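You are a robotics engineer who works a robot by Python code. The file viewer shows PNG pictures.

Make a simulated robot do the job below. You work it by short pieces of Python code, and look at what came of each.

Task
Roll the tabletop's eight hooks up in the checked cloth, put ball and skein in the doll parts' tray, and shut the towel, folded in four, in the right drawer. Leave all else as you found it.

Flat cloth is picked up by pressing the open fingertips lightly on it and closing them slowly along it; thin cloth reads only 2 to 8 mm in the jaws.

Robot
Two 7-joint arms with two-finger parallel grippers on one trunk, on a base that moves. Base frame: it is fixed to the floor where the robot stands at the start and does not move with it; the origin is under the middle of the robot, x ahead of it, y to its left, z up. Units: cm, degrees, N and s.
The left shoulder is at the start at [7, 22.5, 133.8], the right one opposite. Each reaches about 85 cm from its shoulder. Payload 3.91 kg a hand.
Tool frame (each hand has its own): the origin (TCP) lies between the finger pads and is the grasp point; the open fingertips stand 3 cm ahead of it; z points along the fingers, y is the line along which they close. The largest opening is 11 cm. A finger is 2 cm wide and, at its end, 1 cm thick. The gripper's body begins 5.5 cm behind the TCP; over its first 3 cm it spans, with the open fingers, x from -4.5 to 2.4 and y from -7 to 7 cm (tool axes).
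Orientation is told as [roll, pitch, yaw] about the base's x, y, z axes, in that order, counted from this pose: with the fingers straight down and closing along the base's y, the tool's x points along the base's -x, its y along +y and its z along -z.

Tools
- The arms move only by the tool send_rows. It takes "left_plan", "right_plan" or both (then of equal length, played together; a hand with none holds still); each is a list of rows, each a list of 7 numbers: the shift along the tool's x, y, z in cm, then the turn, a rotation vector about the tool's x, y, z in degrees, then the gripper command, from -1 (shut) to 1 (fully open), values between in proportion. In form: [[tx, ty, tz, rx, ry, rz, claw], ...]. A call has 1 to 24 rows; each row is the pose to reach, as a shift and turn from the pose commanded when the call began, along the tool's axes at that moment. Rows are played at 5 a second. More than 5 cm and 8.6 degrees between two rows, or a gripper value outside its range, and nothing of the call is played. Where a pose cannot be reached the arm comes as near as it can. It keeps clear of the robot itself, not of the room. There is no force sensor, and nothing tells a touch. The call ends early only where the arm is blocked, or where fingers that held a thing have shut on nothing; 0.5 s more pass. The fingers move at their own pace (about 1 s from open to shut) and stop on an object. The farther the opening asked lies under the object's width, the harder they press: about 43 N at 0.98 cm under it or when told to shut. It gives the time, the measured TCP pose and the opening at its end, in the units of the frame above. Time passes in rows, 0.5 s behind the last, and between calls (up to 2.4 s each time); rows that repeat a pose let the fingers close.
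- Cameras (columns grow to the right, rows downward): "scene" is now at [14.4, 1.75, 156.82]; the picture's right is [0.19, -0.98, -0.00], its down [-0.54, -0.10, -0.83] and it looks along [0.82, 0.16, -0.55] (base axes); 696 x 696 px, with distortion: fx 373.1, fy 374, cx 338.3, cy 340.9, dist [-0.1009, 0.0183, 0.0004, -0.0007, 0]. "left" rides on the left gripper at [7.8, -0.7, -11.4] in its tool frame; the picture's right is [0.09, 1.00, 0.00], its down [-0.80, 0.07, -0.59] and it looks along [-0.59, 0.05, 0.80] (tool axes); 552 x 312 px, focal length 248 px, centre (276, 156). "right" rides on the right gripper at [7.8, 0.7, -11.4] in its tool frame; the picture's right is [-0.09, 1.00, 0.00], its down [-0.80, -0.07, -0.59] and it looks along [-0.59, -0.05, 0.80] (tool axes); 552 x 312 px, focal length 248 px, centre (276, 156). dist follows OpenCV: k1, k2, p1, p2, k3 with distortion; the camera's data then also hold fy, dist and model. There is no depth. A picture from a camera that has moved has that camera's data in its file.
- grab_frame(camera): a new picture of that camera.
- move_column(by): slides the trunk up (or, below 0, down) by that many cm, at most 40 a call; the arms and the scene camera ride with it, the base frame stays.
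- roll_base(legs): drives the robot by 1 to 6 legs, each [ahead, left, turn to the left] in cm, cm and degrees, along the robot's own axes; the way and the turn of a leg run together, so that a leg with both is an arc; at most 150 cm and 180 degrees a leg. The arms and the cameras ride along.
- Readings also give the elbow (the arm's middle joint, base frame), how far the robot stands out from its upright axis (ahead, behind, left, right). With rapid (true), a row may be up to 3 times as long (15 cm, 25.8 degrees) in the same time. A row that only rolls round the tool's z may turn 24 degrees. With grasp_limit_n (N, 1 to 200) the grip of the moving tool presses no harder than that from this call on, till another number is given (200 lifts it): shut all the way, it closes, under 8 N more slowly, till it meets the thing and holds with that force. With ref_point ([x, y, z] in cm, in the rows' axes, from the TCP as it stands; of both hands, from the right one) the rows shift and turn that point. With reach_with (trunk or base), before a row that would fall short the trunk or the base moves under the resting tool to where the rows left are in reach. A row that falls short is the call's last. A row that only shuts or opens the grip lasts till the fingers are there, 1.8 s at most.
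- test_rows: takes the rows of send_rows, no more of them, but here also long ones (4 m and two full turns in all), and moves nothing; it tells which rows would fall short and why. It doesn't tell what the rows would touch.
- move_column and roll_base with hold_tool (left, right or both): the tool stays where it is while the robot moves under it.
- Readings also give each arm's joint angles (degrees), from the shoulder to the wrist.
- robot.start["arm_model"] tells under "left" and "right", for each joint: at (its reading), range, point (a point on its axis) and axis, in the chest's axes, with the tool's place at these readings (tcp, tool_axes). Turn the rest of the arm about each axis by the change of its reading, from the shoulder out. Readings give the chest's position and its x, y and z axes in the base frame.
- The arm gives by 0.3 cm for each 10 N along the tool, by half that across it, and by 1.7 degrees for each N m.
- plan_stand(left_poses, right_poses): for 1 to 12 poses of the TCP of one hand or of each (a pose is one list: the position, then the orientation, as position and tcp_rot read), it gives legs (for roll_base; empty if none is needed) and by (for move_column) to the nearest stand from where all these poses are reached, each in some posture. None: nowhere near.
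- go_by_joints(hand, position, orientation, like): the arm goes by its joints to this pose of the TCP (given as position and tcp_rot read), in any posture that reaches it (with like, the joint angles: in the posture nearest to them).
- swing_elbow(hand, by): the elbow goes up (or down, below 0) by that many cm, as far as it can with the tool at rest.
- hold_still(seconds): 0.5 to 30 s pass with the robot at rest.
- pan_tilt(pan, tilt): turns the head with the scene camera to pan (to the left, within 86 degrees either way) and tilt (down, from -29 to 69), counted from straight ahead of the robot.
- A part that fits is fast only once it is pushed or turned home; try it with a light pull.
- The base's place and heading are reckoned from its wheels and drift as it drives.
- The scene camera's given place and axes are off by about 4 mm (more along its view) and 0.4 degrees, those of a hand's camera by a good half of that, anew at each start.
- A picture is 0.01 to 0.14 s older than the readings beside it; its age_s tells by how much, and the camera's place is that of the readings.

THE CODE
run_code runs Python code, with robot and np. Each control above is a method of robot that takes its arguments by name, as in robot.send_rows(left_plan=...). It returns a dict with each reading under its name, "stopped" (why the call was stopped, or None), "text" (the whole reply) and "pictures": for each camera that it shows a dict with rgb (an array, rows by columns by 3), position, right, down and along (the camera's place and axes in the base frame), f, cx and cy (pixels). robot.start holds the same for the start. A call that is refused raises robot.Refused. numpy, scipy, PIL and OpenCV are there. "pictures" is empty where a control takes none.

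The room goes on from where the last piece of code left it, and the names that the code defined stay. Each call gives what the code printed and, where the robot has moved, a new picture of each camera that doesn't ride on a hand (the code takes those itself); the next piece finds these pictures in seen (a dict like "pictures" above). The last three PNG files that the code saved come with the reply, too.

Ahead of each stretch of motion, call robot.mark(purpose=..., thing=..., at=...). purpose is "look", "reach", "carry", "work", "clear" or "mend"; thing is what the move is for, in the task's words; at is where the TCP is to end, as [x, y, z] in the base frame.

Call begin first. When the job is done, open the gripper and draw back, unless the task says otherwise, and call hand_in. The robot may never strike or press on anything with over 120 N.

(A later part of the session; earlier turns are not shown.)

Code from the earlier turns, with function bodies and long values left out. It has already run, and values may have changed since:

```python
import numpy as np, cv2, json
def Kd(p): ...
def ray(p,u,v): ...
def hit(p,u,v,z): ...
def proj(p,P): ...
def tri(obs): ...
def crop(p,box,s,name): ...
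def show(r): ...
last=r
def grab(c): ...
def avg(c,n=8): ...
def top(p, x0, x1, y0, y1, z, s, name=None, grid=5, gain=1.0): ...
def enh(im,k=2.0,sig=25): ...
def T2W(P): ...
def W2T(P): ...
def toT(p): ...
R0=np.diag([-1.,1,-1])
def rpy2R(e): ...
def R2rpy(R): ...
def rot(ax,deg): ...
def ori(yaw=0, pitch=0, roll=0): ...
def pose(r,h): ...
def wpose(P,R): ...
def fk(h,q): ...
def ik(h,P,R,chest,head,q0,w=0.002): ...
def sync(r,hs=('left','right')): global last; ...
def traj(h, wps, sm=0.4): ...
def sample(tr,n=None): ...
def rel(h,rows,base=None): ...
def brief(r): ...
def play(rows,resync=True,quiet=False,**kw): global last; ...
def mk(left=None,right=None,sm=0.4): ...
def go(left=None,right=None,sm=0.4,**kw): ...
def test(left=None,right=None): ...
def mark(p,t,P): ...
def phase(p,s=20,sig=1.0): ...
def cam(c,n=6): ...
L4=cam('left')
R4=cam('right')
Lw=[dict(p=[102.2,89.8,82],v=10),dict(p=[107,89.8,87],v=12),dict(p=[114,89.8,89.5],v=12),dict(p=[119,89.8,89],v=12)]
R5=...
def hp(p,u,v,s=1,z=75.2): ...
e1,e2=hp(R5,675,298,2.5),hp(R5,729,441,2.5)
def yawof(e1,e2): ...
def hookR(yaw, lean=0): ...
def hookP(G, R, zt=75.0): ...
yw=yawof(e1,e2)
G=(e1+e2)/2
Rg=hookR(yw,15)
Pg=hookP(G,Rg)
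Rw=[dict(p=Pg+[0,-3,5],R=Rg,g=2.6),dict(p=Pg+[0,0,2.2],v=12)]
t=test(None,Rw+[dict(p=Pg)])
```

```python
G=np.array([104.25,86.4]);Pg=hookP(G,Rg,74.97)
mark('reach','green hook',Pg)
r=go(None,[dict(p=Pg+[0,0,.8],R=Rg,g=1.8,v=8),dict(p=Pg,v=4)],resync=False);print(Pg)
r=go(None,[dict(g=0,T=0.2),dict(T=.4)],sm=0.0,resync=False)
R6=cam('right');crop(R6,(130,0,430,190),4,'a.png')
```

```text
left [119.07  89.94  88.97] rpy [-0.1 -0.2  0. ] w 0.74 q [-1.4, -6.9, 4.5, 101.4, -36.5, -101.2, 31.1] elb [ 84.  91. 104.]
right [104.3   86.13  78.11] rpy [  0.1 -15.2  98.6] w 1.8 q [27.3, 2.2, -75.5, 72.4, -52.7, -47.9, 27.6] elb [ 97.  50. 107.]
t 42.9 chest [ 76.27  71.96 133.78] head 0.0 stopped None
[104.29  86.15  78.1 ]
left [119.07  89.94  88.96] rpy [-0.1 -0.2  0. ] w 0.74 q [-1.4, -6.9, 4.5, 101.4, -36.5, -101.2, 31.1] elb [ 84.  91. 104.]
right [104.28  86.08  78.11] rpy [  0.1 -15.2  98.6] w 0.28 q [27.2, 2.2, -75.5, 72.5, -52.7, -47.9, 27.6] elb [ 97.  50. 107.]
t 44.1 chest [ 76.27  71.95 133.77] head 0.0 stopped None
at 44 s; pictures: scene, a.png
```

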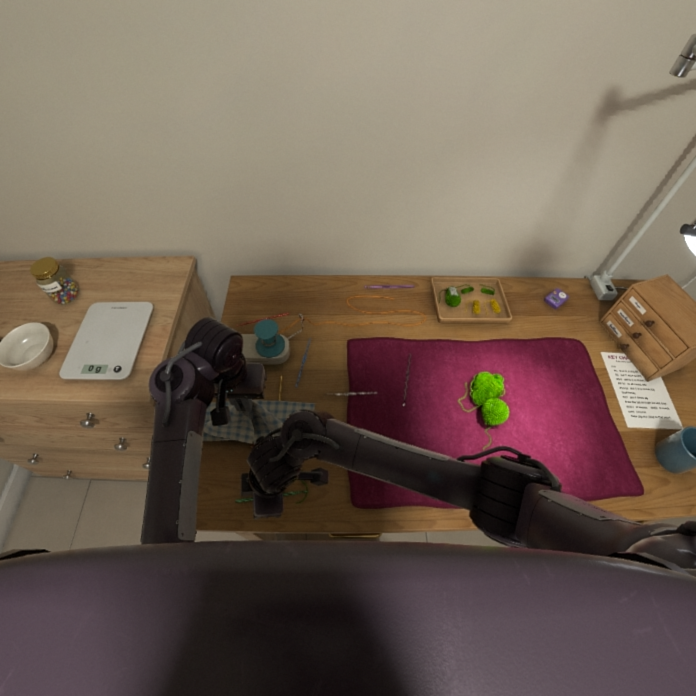

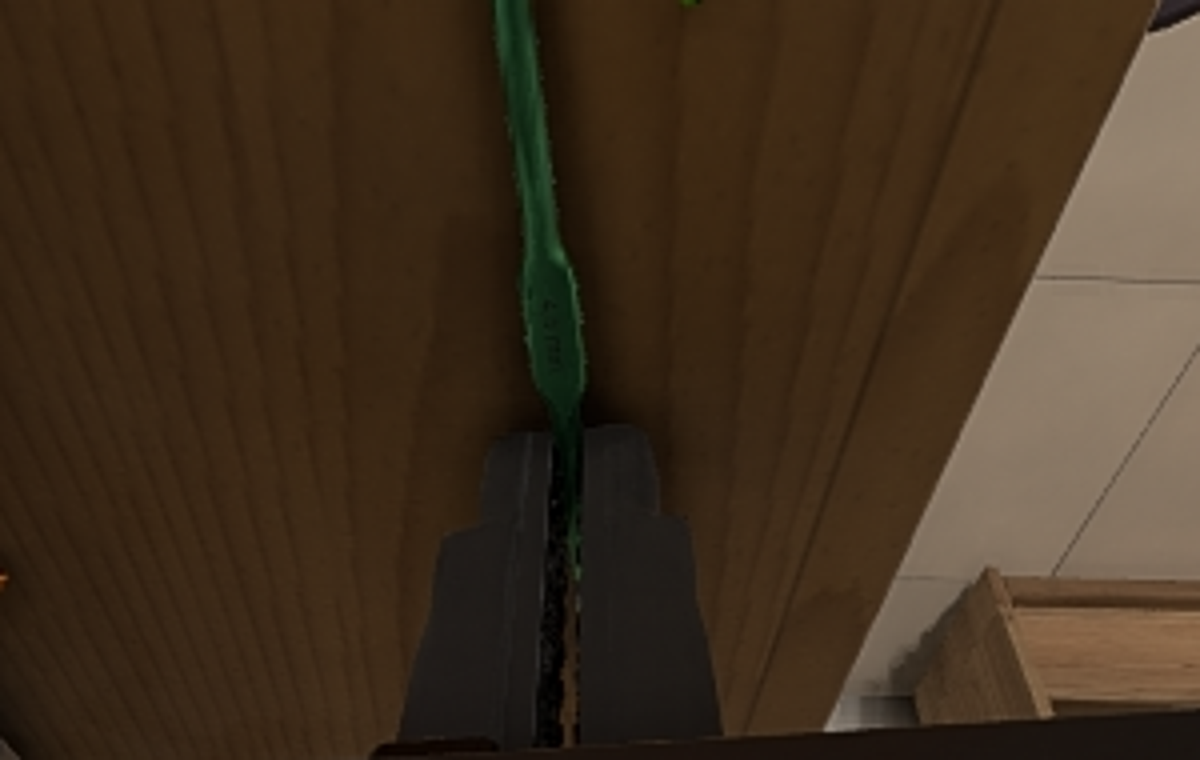

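```python
mark('carry','green hook',[112,66,85])
r=go(None,[dict(p=Pg+[-.15,1.0,.25],v=4),dict(p=Pg+[-.15,1.0,3],v=10),dict(p=[106,78,84],v=18),dict(p=[112,66,85],R=hookR(90,15))])
mark('work','checked cloth',[101.2,89.8,79.5])
r=go([dict(p=[114,89.8,89.5],v=12),dict(p=[107,89.8,87],v=12),dict(p=[102.2,89.8,82],v=12),dict(p=[101.2,89.8,79.2],v=8)])
L5=cam('left');crop(L5,(0,0,552,312),2.5,'a.png')
R5=cam('right');crop(R5,(0,0,552,312),2.5,'b.png')
S5=cam('scene',12);top(S5,96,140,64,108,75.1,25,'c.png',grid=2,gain=1.5)
```

```text
left [119.08  89.86  88.98] rpy [-0.  -0.2  0. ] w 0.74 q [-1.5, -6.9, 4.5, 101.4, -36.6, -101.2, 31.1] elb [ 84.  91. 104.]
right [112.1   65.99  84.87] rpy [  0.2 -15.1  90.3] w 0.28 q [25.8, 31.9, -55.2, 97.8, -72.2, -39.6, 36.6] elb [ 95.  35. 111.]
t 47.5 chest [ 76.31  71.83 133.77] head 0.0 stopped None
left [101.16  89.89  79.28] rpy [-0.  -0.2  0. ] w 0.74 q [-31.2, 15.8, -9.9, 111.8, -33.5, -75.4, 49.2] elb [ 70. 102. 108.]
right [112.08  66.03  84.88] rpy [  0.2 -15.1  90.3] w 0.28 q [25.8, 31.8, -55.2, 97.5, -72.1, -39.5, 36.4] elb [ 95.  35. 111.]
t 50.2 chest [ 76.17  71.87 133.79] head 0.0 stopped None
at 51 s; pictures: scene, a.png, b.png, c.png
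```

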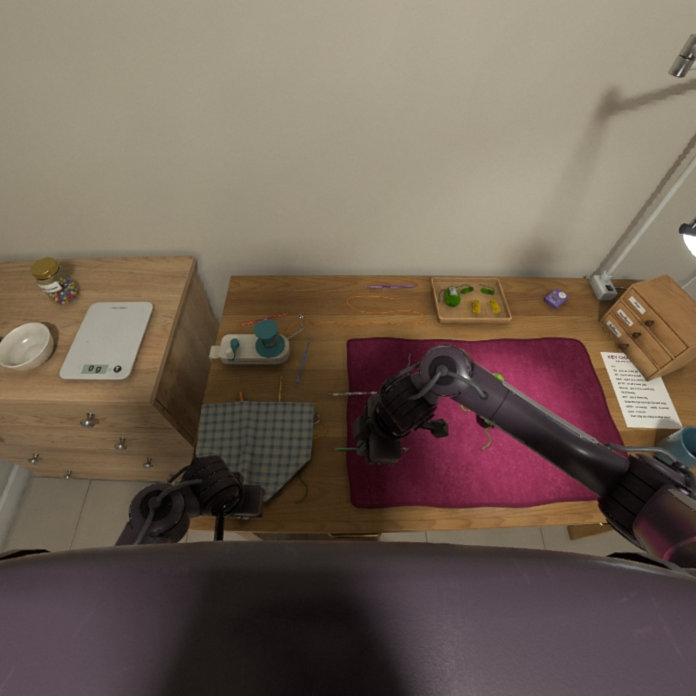

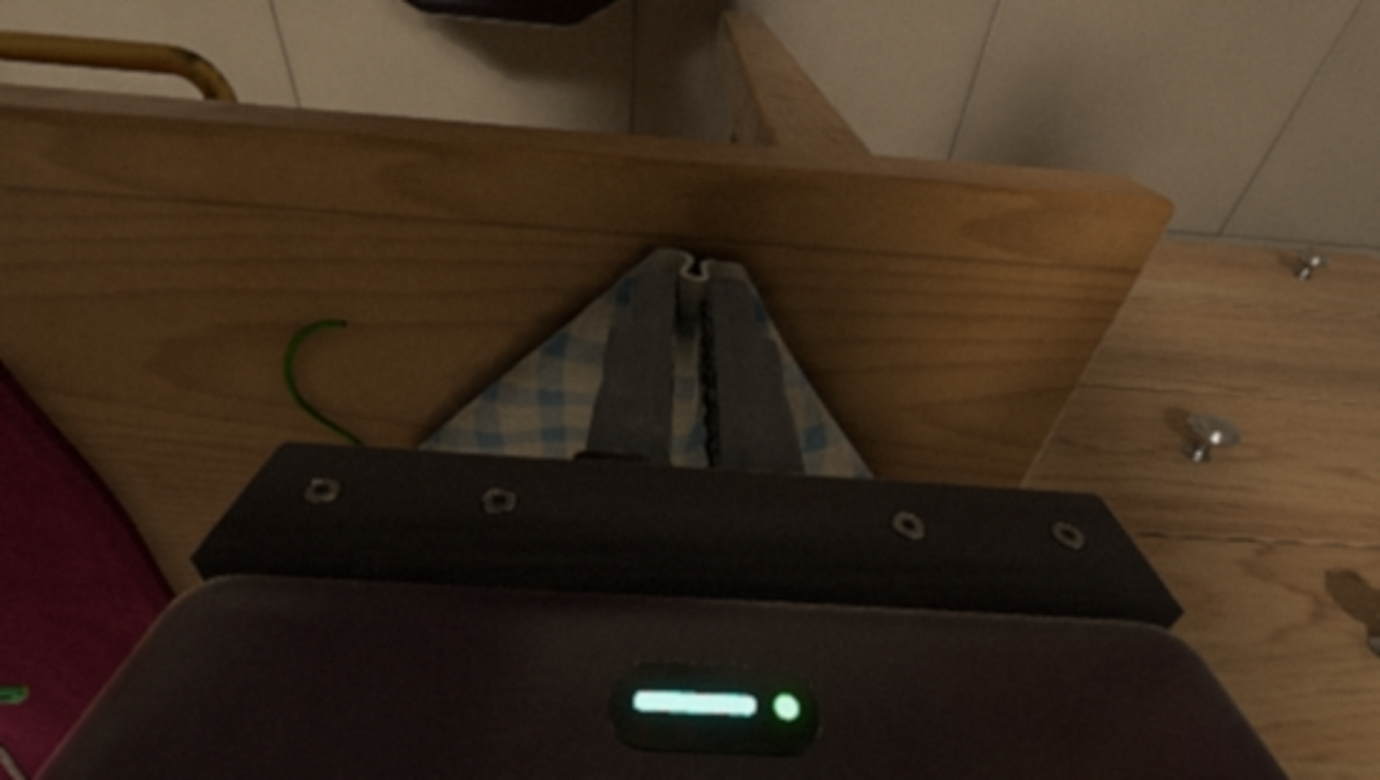

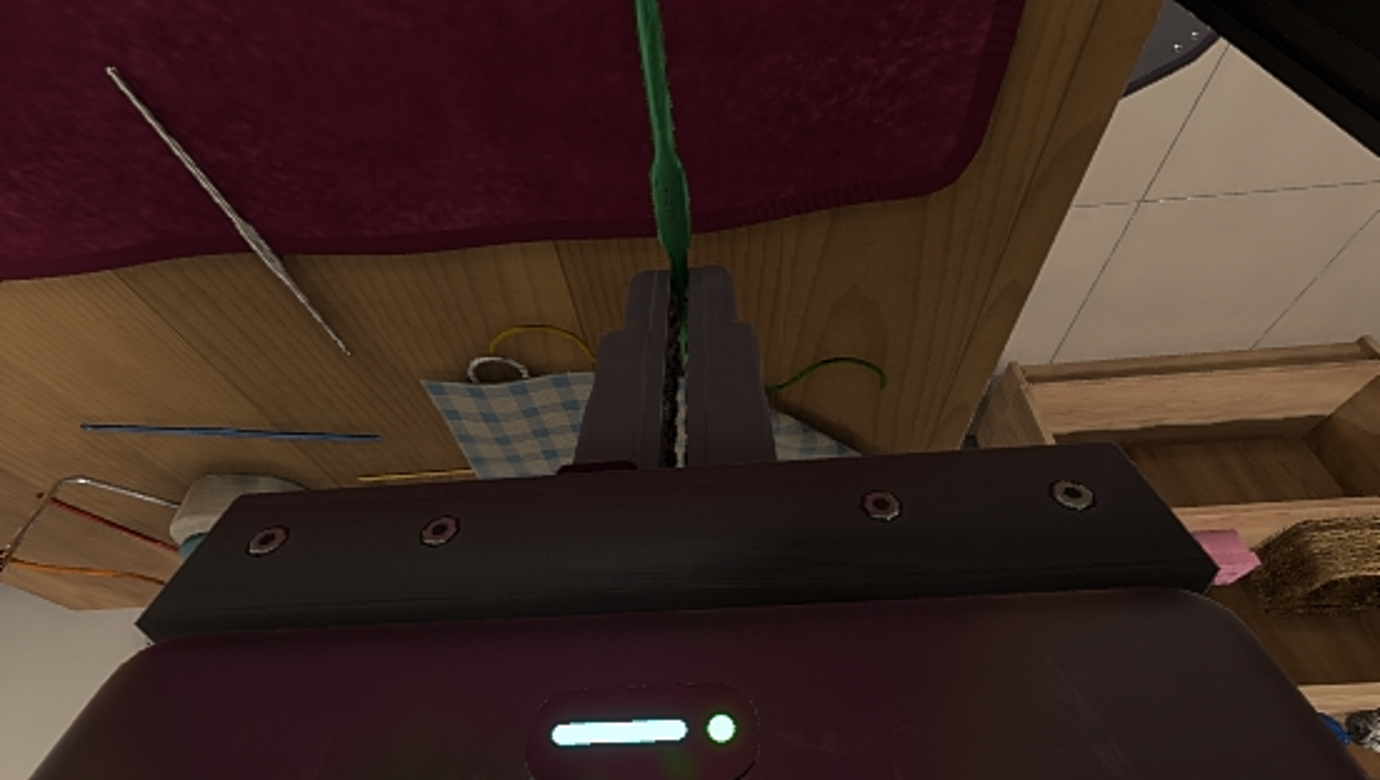

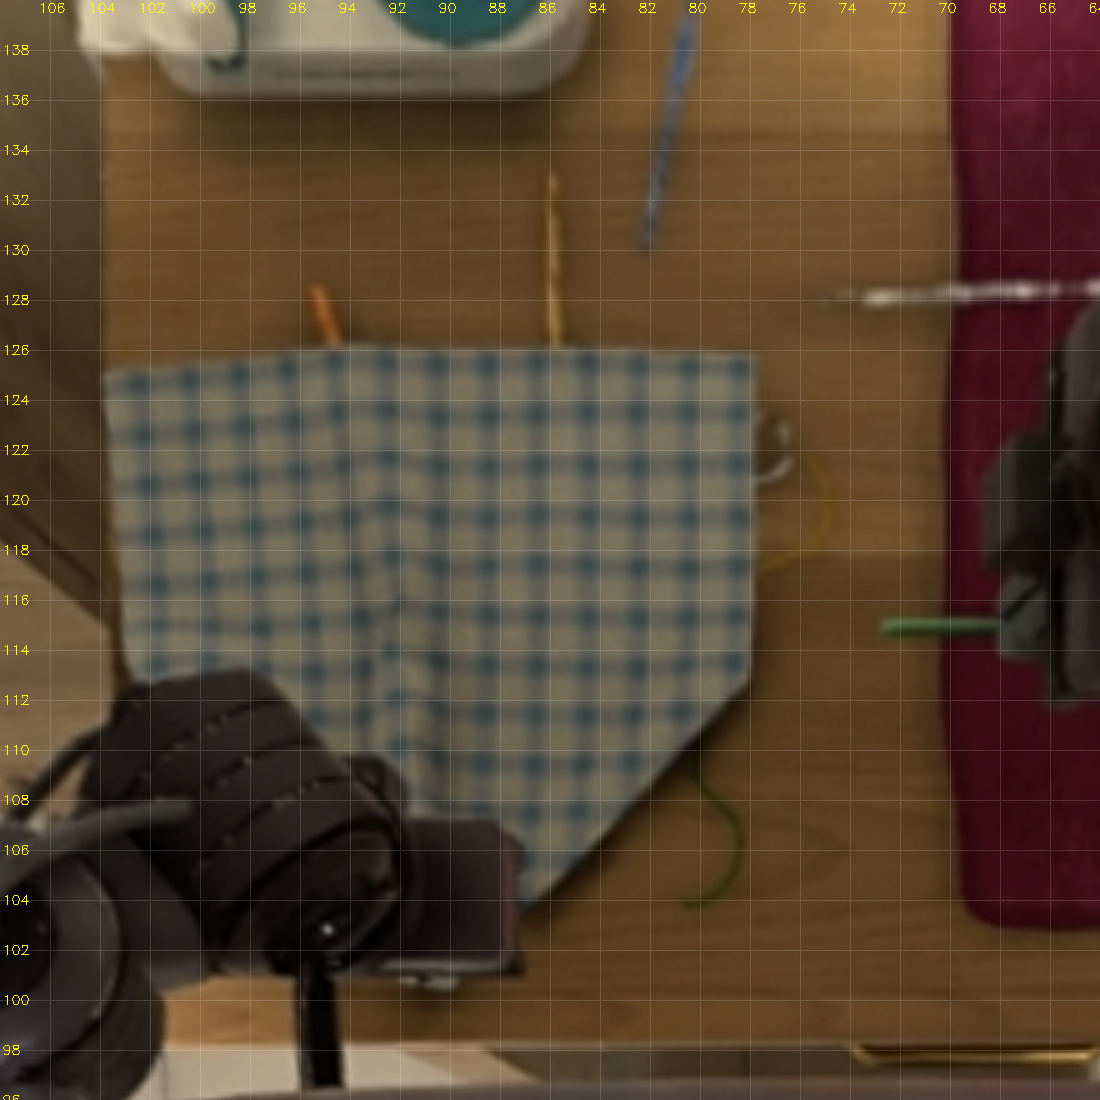

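```python
up=[dict(p=[103,89.8,83],v=14),dict(p=[110,89.8,90],v=16),dict(p=[118,89.8,98],R=ori(0,-20),v=16),dict(p=[122,89.8,105],R=ori(0,-30),v=16)]
test(up)
for pit in (0,-30):
    fw=[dict(p=[108,89.8,106]),dict(p=[97,89.8,103],R=ori(0,pit))]
    test(up+fw)
ch=W2T(last['chest position'])
for da,dz in((0,0),(0,10),(-10,0),(-10,10),(-15,0)):
    for P,R in(([97,89.8,102],ori(0,0)),([97,89.8,102],ori(0,-30)),([124,89.8,79],ori(0,-10))):
        q,e=ik('left',P,R,ch+[da,0,dz],0,np.array([20,50,-40,110,-30,-60,50.]));print(da,dz,P,q.round(0),round(e,2),(fk('left',q)[2][3]+ch+[da,0,dz]).round(0))
```

```text
13 rows: every row is in reach
20 rows: left hand would fall short: row 14, 15, 16, 17, 18, 19, 20 (row 14: the arm would meet the robot's body; short by 0.4 cm and 0.0 degrees; the last pose is in reach with the trunk moved by 10.0 cm; with reach_with the robot looks for a place from which the rows are in reach)
19 rows: left hand would fall short: row 15, 16, 17, 18, 19 (row 15: the arm would meet the robot's body; short by 4.0 cm and 0.0 degrees; the last pose is in reach with the trunk moved by 10.0 cm; with reach_with the robot looks for a place from which the rows are in reach)
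0 0 [97, 89.8, 102] [   9.   52.  -73.  142.   82. -113.   -3.] 4.81 [ 86. 117. 114.]
0 0 [97, 89.8, 102] [ 12.  52. -69. 142. -82. -94. 159.] 7.34 [ 88. 117. 115.]
0 0 [124, 89.8, 79] [ 11.  18. -22.  77. -45. -65.  64.] 0.0 [ 90. 103. 106.]
0 10 [97, 89.8, 102] [ 42.  58. -84. 135. -82. -42. 163.] 0.01 [ 95. 119. 131.]
0 10 [97, 89.8, 102] [  77.   38. -145.  141.  -40.  -82.  170.] 0.73 [106. 112. 137.]
0 10 [124, 89.8, 79] [ 18.  16. -36.  54. -27. -48.  56.] 0.0 [ 93. 102. 117.]
-10 0 [97, 89.8, 102] [ -23.    4.  -10.  139.    0. -113.   11.] 2.23 [ 63.  96. 105.]
-10 0 [97, 89.8, 102] [-24.   9.   2. 142. -82. -83.  88.] 2.43 [ 63.  99. 106.]
-10 0 [124, 89.8, 79] [ 30.  11. -23.  50. -37. -60.  51.] 0.0 [ 89.  99. 109.]
-10 10 [97, 89.8, 102] [ 52.  53. -81. 121. -82. -31. 154.] 0.0 [ 88. 117. 132.]
-10 10 [97, 89.8, 102] [ -2.  65. -60. 134.  10. -65.  69.] 0.0 [ 73. 121. 130.]
-10 10 [124, 89.8, 79] [ 42.  -3.  -6.   7.  -0. -39.   7.] 0.58 [ 94.  92. 123.]
-15 0 [97, 89.8, 102] [ -13.    2.   -9.  131.    0. -113.    9.] 3.04 [ 63.  95. 104.]
-15 0 [97, 89.8, 102] [-27.   9.  -1. 142. -39. -84.  47.] 0.01 [ 56.  99. 106.]
-15 0 [124, 89.8, 79] [ 42.   4. -20.  29. -26. -56.  37.] 0.0 [ 89.  96. 113.]
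at 51 s; pictures: scene
```

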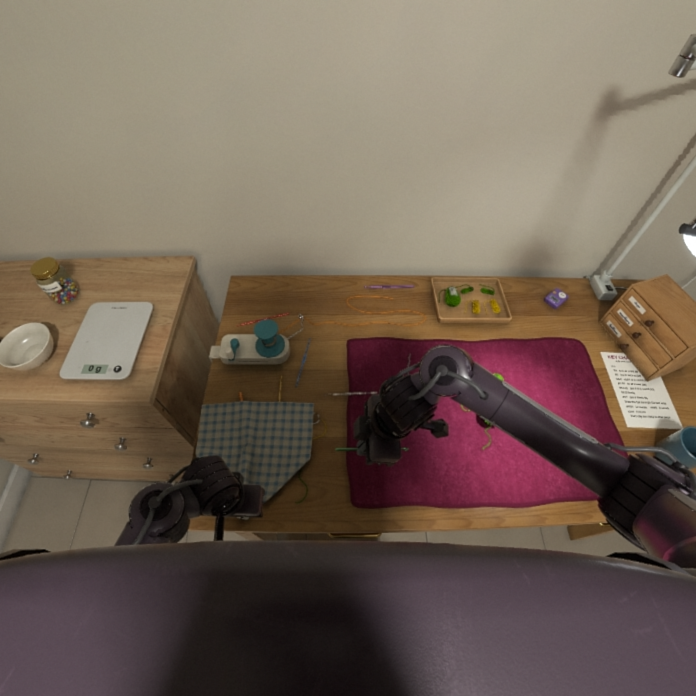

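```python
mark('mend','checked cloth',[122,89.8,107])
up=[dict(p=[103,89.8,83],v=14),dict(p=[110,89.8,90],v=16),dict(p=[118,89.8,98],R=ori(0,-20),v=16),dict(p=[122,89.8,104],R=ori(0,-30),v=14),dict(p=[122,89.8,107.5],v=12)]
t=test(up)
if 'every row' in t['text']:
    r=go(up)
    L5=cam('left');crop(L5,(0,0,552,312),2.5,'a.png')
    R5=cam('right');crop(R5,(0,0,552,312),2.5,'b.png')
    S5=cam('scene',12);crop(S5,(150,270,400,540),5,'c.png')
```

```text
15 rows: every row is in reach
left [122.17  89.76 107.44] rpy [  0.2 -29.8  -0.3] w 0.74 q [-1.7, -9.6, 3.4, 129.8, -40.5, -99.8, 31.7] elb [ 84.  89. 104.]
right [112.08  65.99  84.88] rpy [  0.2 -15.1  90.3] w 0.28 q [25.7, 31.9, -55.3, 97.6, -72.0, -39.6, 36.4] elb [ 95.  35. 111.]
t 54.0 chest [ 76.28  71.83 133.86] head 0.0 stopped None
at 57 s; pictures: scene, a.png, b.png, c.png
```

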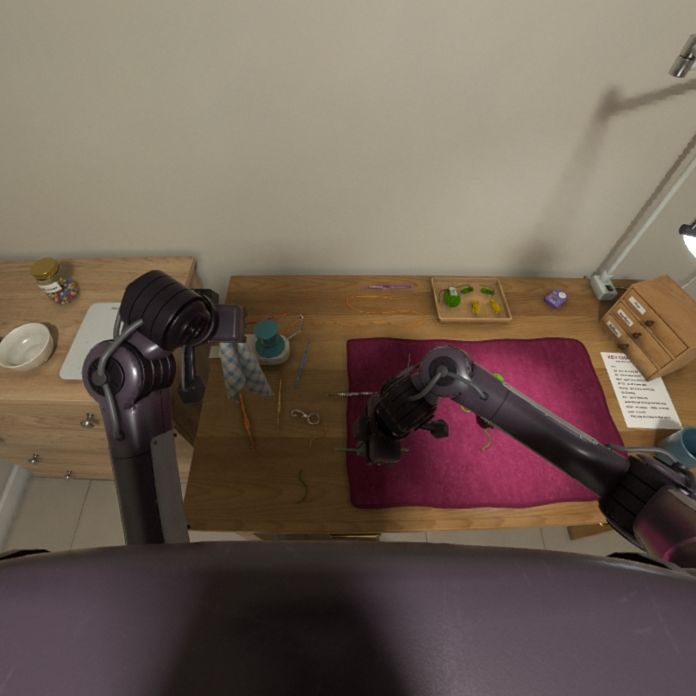

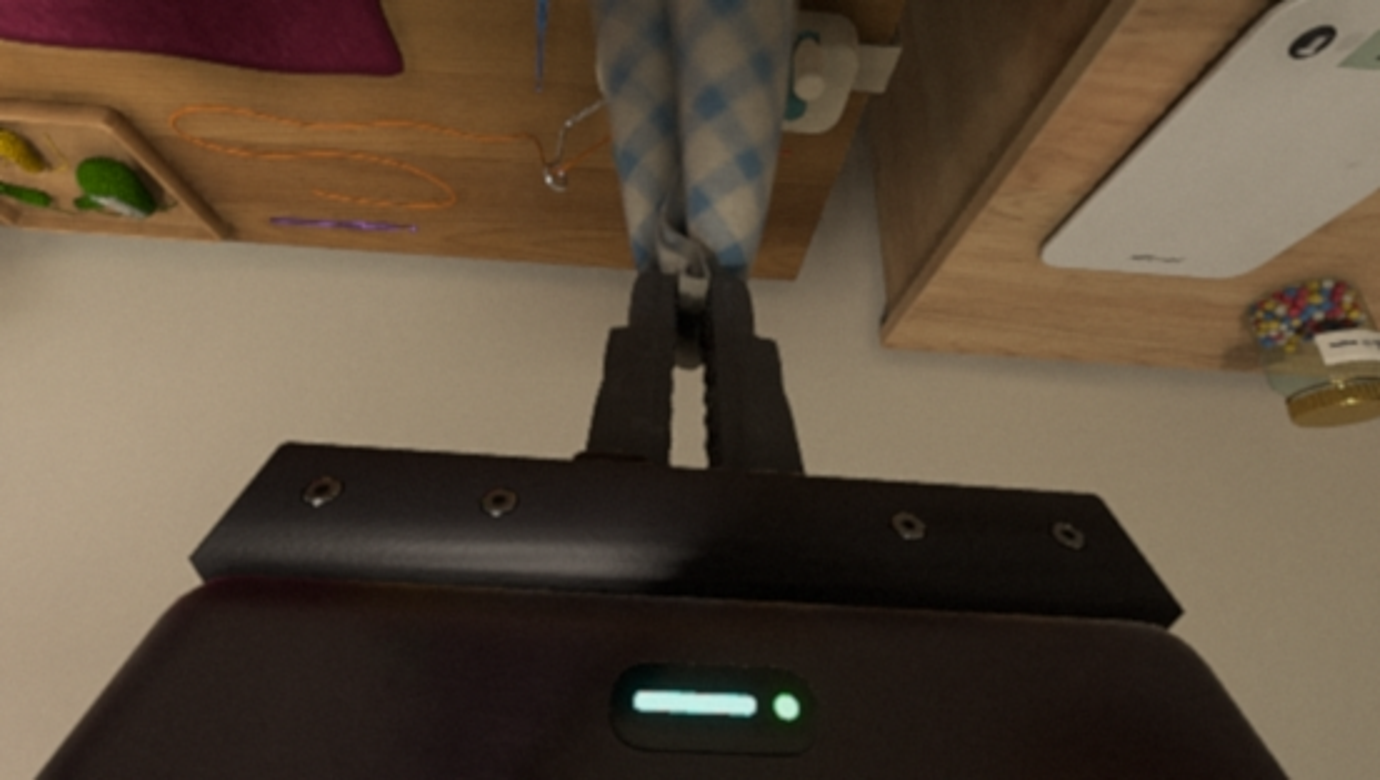

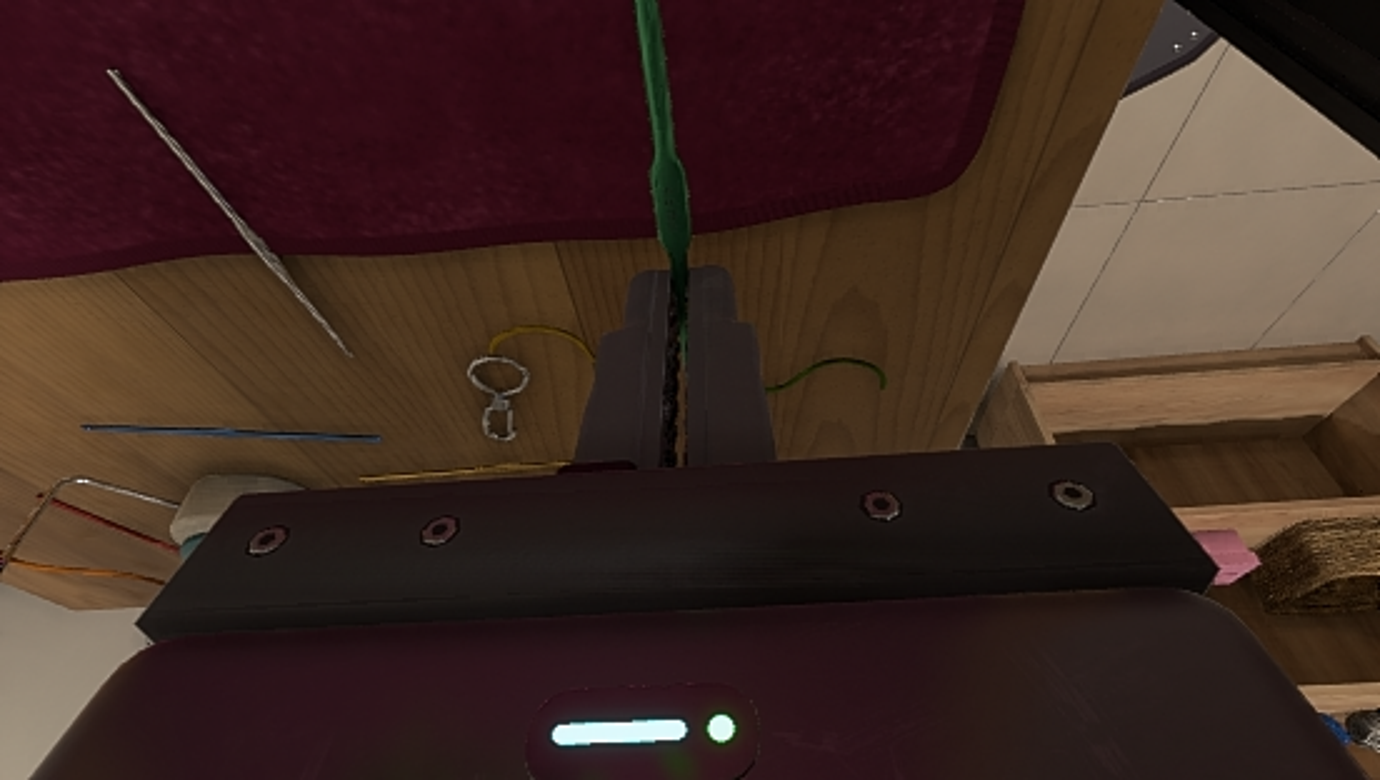

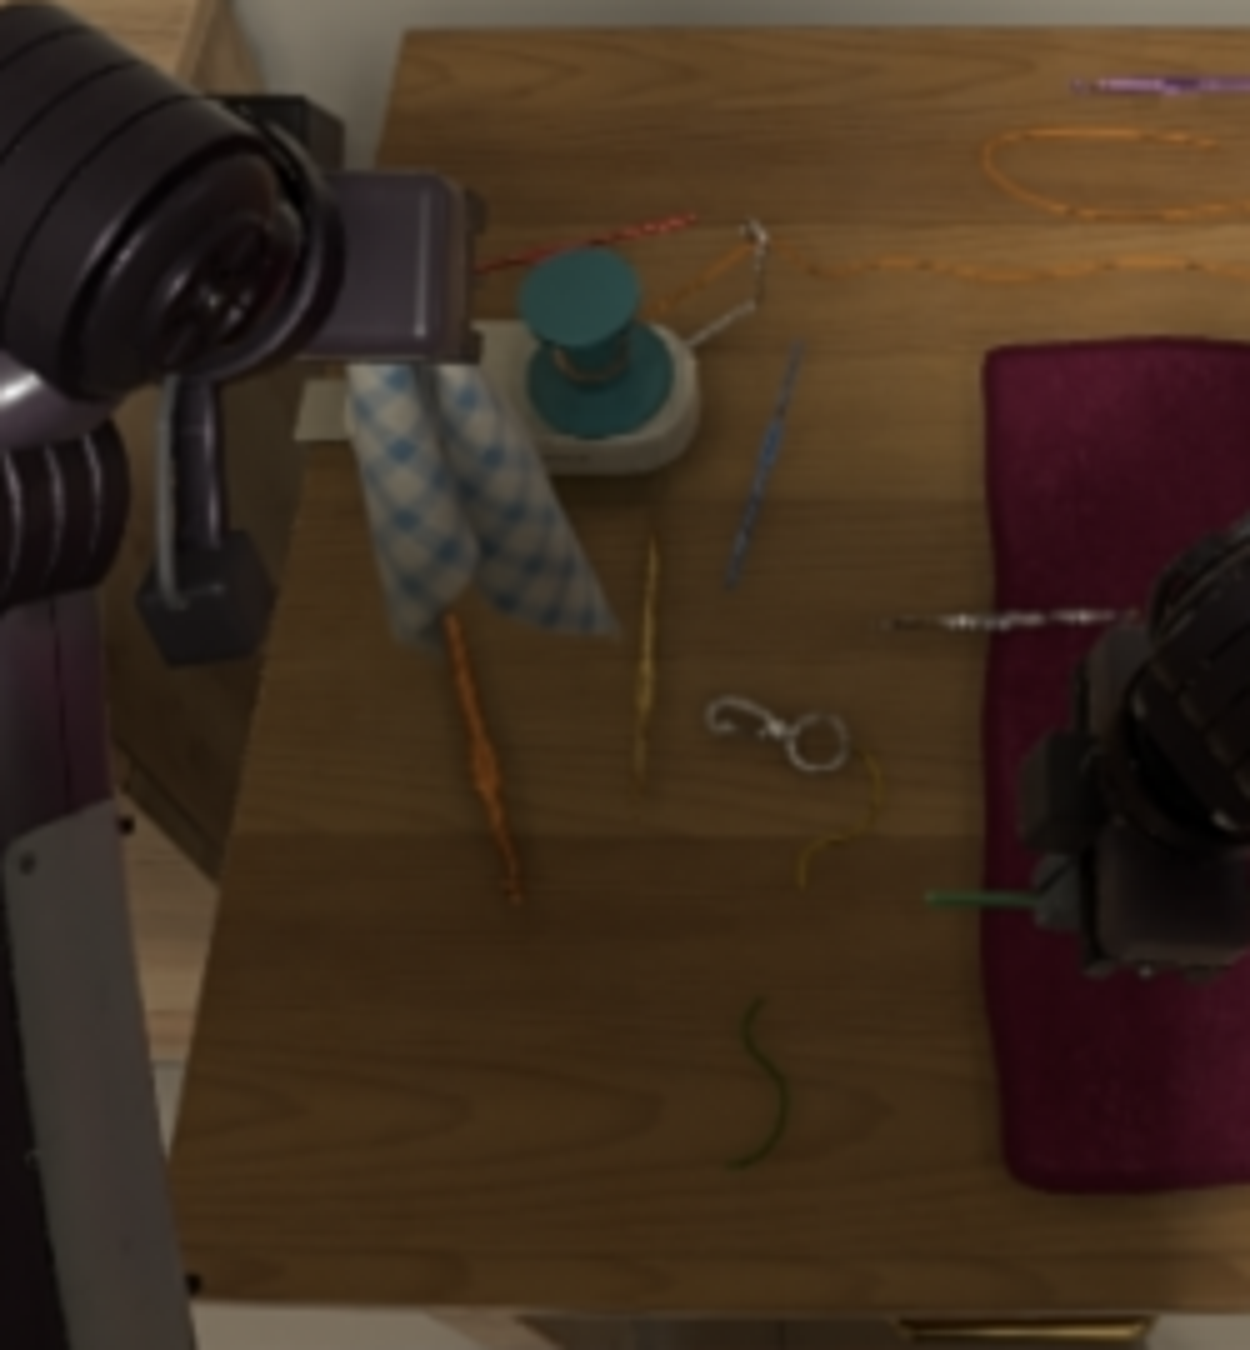

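```python
S5=cam('scene',12);Sfree=S5;top(S5,96,156,60,108,75.1,22,'c.png',grid=2,gain=1.5)
Rg=hookR(90,15);Pp=hookP([112.2,72.0],Rg,75.5)
Rw=[dict(p=Pp+[0,0,2],R=Rg,v=15),dict(p=Pp,v=5)]
Lw=[dict(p=[106,92,106.5],R=ori(0,-30),v=12),dict(p=[105,92,103.5],v=8),dict(p=[108,92,99],v=10),dict(p=[114,92,92],R=ori(0,-25),v=12),dict(p=[121,92,85],R=ori(0,-20),v=12),dict(p=[126,92,80],R=ori(0,-15),v=12)]
t=test(Lw)
mark('mend','green hook',Pp)
r=go(None,Rw,quiet=True)
r=go(None,[dict(g=1.8,T=.2),dict(T=.2)],sm=0,quiet=True)
r=go(None,[dict(p=Pp+[0,-.5,3],v=10),dict(p=[106,71,86],g=3.5,R=hookR(90,20),v=15)])
R5=cam('right');crop(R5,(0,0,552,312),2.5,'b.png')
```

```text
25 rows: left hand would fall short: row 5, 6, 7, 8, 9, 10, 11, 12 (row 5: the arm would meet the robot's body; short by 1.8 cm and 0.0 degrees; another posture of the arm reaches the last pose; with reach_with the robot looks for a place from which the rows are in reach)
left [122.19  89.76 107.41] rpy [  0.2 -29.8  -0.3] w 0.74 q [-1.6, -9.5, 3.3, 129.7, -40.5, -99.8, 31.8] elb [ 84.  90. 104.]
right [106.06  70.98  85.95] rpy [  0.1 -19.7  89.9] w 3.5 q [19.6, 30.7, -57.8, 106.3, -67.3, -44.3, 39.8] elb [ 93.  36. 109.]
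t 62.3 chest [ 76.26  71.84 133.85] head 0.0 stopped None
at 63 s; pictures: scene, c.png, b.png
```

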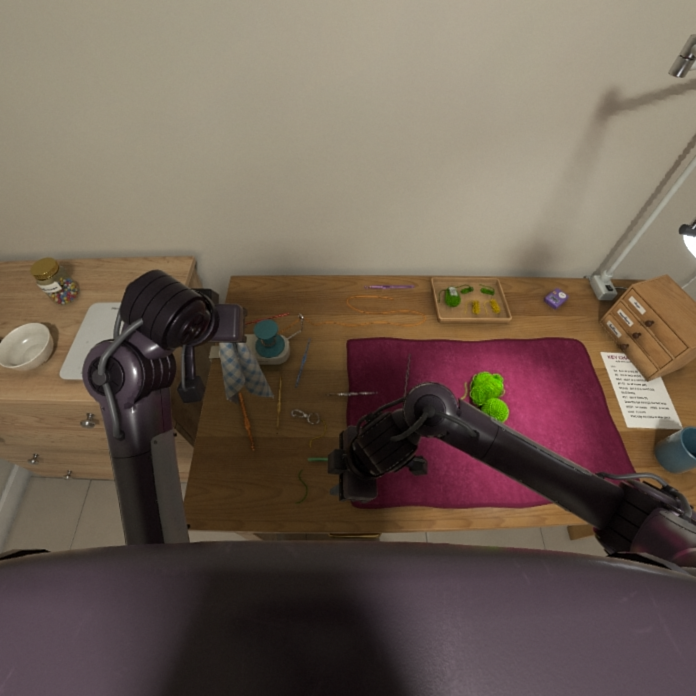

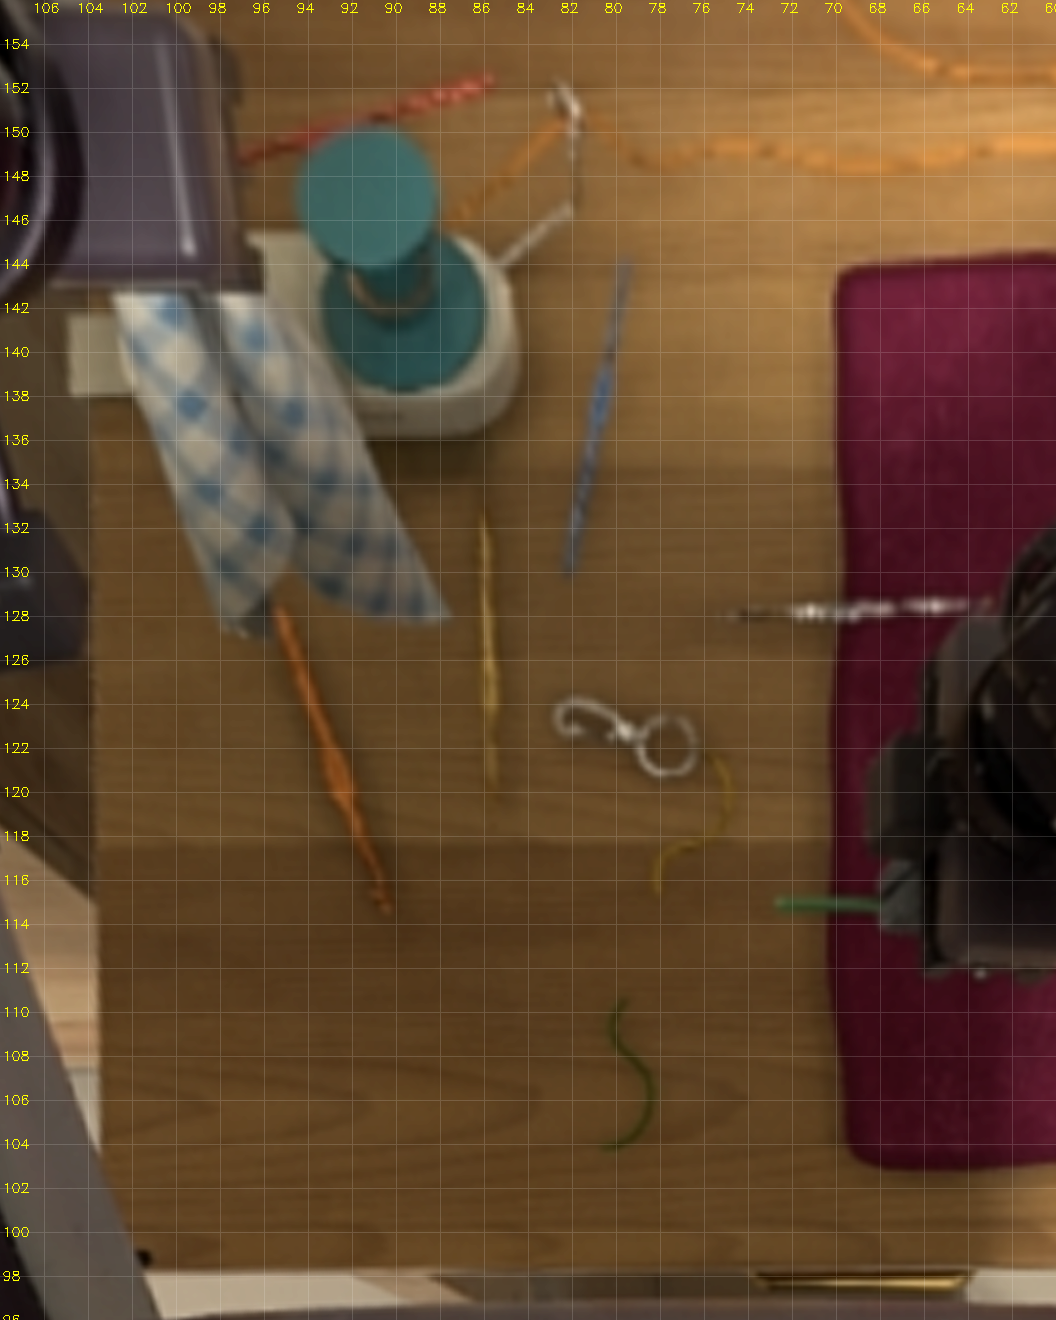

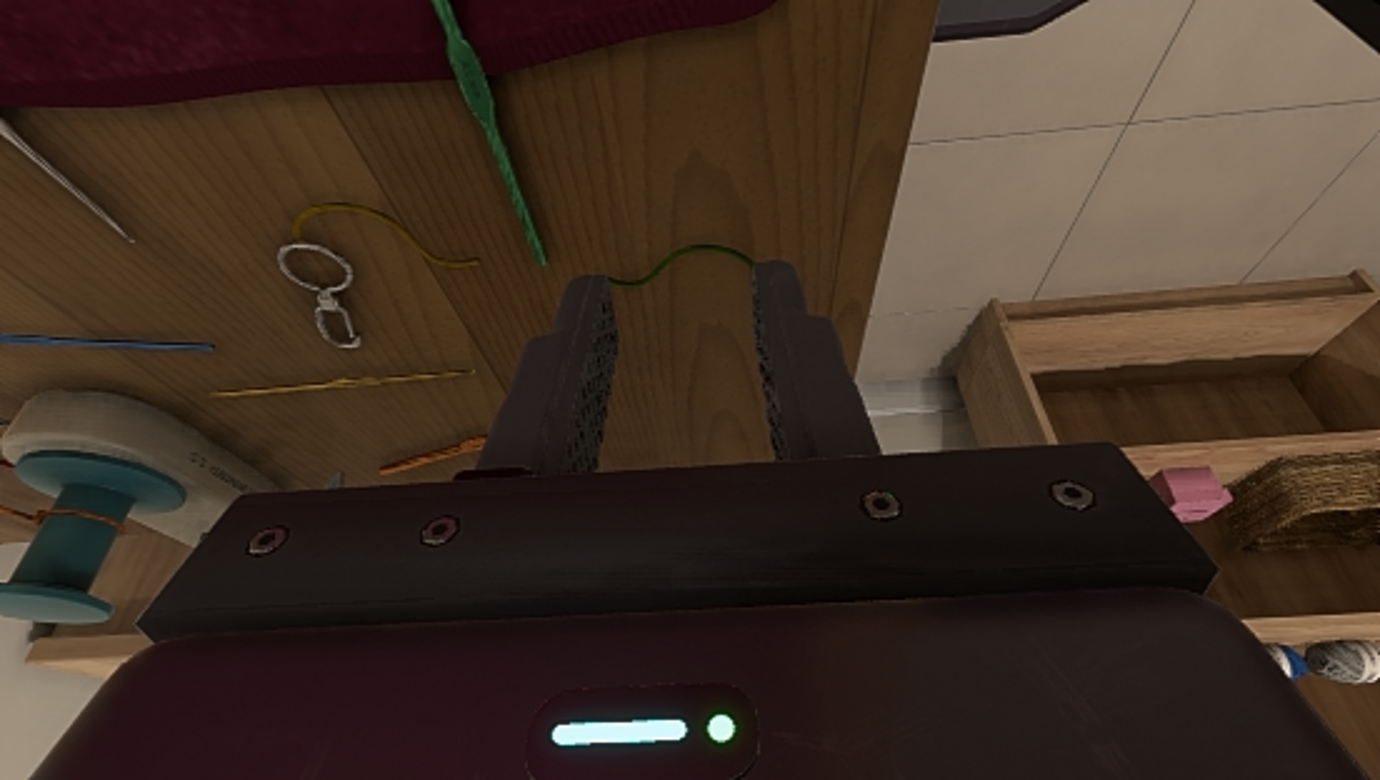

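```python
S5=cam('scene',8)
u,v=proj(Sfree,[128,87.6,75.1])[0];print(tri([(S5,u,v),(R5,337/2.5,473/2.5)]))
for yw,pit,a0,b0 in((0,-45,104,92),(-30,-30,105,92),(-45,-20,104,92),(-60,-15,103,92),(0,-55,103,92)):
    Lw=[dict(p=[a0+1,b0,106],R=ori(yw,pit),v=12),dict(p=[a0,b0,102.5],v=8),dict(p=[a0+3,b0,98],v=10),dict(p=[a0+9,b0,91],R=ori(yw,-25),v=12),dict(p=[a0+16,b0,84],R=ori(yw,-20),v=12),dict(p=[a0+20,b0,80],R=ori(yw,-15),v=12)]
    print(yw,pit,a0);t=test(Lw)
```

```text
(array([125.44,  86.89,  79.42]), [0.37347147801802877, 0.3734714780180003])
0 -45 104
25 rows: left hand would fall short: row 5, 6, 7, 8, 9, 10, 11, 12, 13 (row 5: joint 4 at its end (1 is at the shoulder); short by 2.2 cm and 2.0 degrees; another posture of the arm reaches the last pose; with reach_with the robot looks for a place from which the rows are in reach)
-30 -30 105
25 rows: left hand would fall short: row 2, 3, 4, 5, 6, 7, 8, 9, 10, 11, 12 (row 2: the arm would meet the robot's body; short by 0.9 cm and 2.0 degrees; another posture of the arm reaches the last pose; with reach_with the robot looks for a place from which the rows are in reach)
-45 -20 104
25 rows: left hand would fall short: row 1, 2, 3, 4, 5, 6, 7, 8, 9, 10, 11, 12, 13, 14 (row 1: the arm would meet the robot's body; short by 0.6 cm and 1.0 degrees; another posture of the arm reaches the last pose; with reach_with the robot looks for a place from which the rows are in reach)
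-60 -15 103
25 rows: left hand would fall short: row 1, 2, 3, 4, 5, 6, 7, 8, 9, 10, 11, 12, 13, 14, 15 (row 1: the arm would meet the robot's body; short by 0.7 cm and 2.0 degrees; another posture of the arm reaches the last pose; with reach_with the robot looks for a place from which the rows are in reach)
0 -55 103
25 rows: left hand would fall short: row 5, 6, 7, 8, 9, 10, 11, 12, 13, 14 (row 5: joint 4, 5 at its end (1 is at the shoulder); short by 2.1 cm and 3.0 degrees; another posture of the arm reaches the last pose; with reach_with the robot looks for a place from which the rows are in reach)
at 67 s; pictures: scene
```

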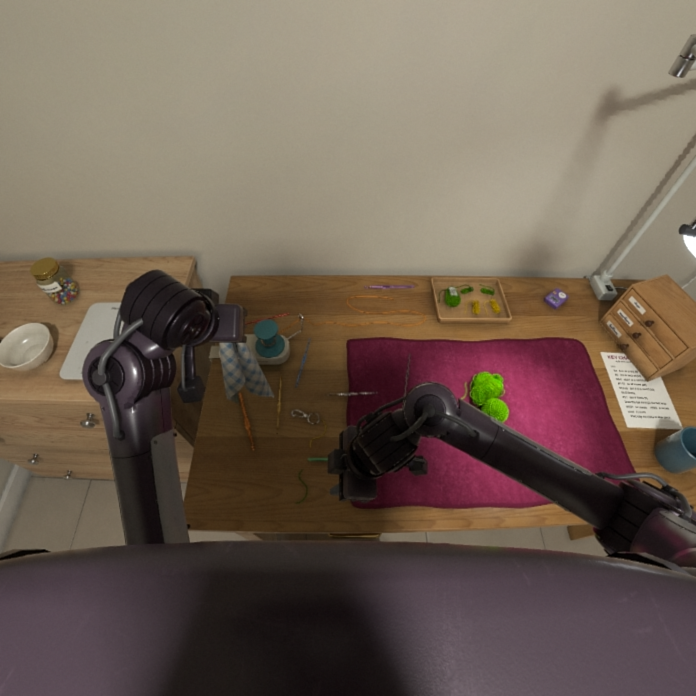

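```python
mark('mend','checked cloth',[112,95,107.4])
r=robot.roll_base(legs=[[-10,5,0]]);sync(r);brief(r)
a0,b0=101,92
Lw=[dict(p=[a0,b0,106],R=ori(0,-32),v=10),dict(p=[a0,b0,103],v=6),dict(p=[a0+3.5,b0,99.5],v=10),dict(p=[a0+10,b0,93],R=ori(0,-27),v=12),dict(p=[a0+17,b0,86],R=ori(0,-22),v=12),dict(p=[a0+22,b0,81],R=ori(0,-20),v=12)]
t=test(Lw)
if 'every row' in t['text']:
    mark('mend','checked cloth',[a0+22,b0,81])
    r=go(Lw)
    R5=cam('right');crop(R5,(0,0,552,312),2.5,'b.png')
    S5=cam('scene',12);top(S5,96,140,64,108,75.1,25,'c.png',grid=2,gain=1.5)
```

```text
left [111.95  94.87 107.4 ] rpy [  0.2 -29.8  -0.4] w 0.74 q [-2.2, -6.2, 0.6, 130.1, -32.7, -99.2, 28.1] elb [ 73.  96. 104.]
right [95.79 76.1  85.97] rpy [ -0.1 -19.7  90. ] w 3.5 q [19.5, 30.9, -57.8, 106.6, -67.0, -44.3, 39.6] elb [ 83.  41. 109.]
t 69.2 chest [ 65.98  76.98 133.78] head -0.1 stopped None
24 rows: left hand would fall short: row 6, 7, 8 (row 6: the arm would meet the robot's body; short by 0.5 cm and 0.0 degrees; another posture of the arm reaches the last pose; with reach_with the robot looks for a place from which the rows are in reach)
at 69 s; pictures: scene
```

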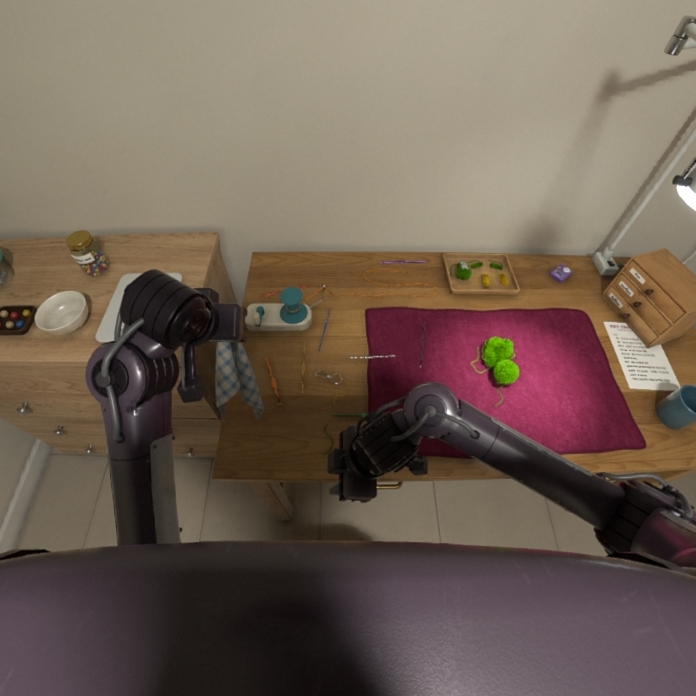

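```python
a0,b0=102.5,92.5
Lw=[dict(p=[a0+.5,b0,104.8],R=ori(0,-34),v=10),dict(p=[a0,b0,103],v=5),dict(p=[a0+3.5,b0,99.5],v=10),dict(p=[a0+10,b0,92.5],R=ori(0,-28),v=12),dict(p=[a0+17,b0,85.5],R=ori(0,-24),v=12),dict(p=[a0+22.5,b0,80],R=ori(0,-22),v=12)]
t=test(Lw)
if 'every row' in t['text']:
    mark('mend','checked cloth',[a0+22.5,b0,80])
    r=go(Lw)
    R5=cam('right');crop(R5,(0,0,552,312),2.5,'b.png')
    S5=cam('scene',12);top(S5,96,140,64,108,75.1,25,'c.png',grid=2,gain=1.5)
```

```text
23 rows: every row is in reach
left [125.04  92.52  80.03] rpy [  0.  -22.1   0.1] w 0.74 q [24.8, 15.0, -32.6, 62.9, -24.4, -54.3, 53.3] elb [ 86. 106. 108.]
right [95.8  76.11 85.99] rpy [ -0.2 -19.8  90. ] w 3.5 q [19.4, 30.9, -57.9, 106.9, -67.0, -44.4, 39.7] elb [ 83.  40. 109.]
t 77.1 chest [ 66.13  76.97 133.78] head -0.1 stopped None
at 77 s; pictures: scene, b.png, c.png
```

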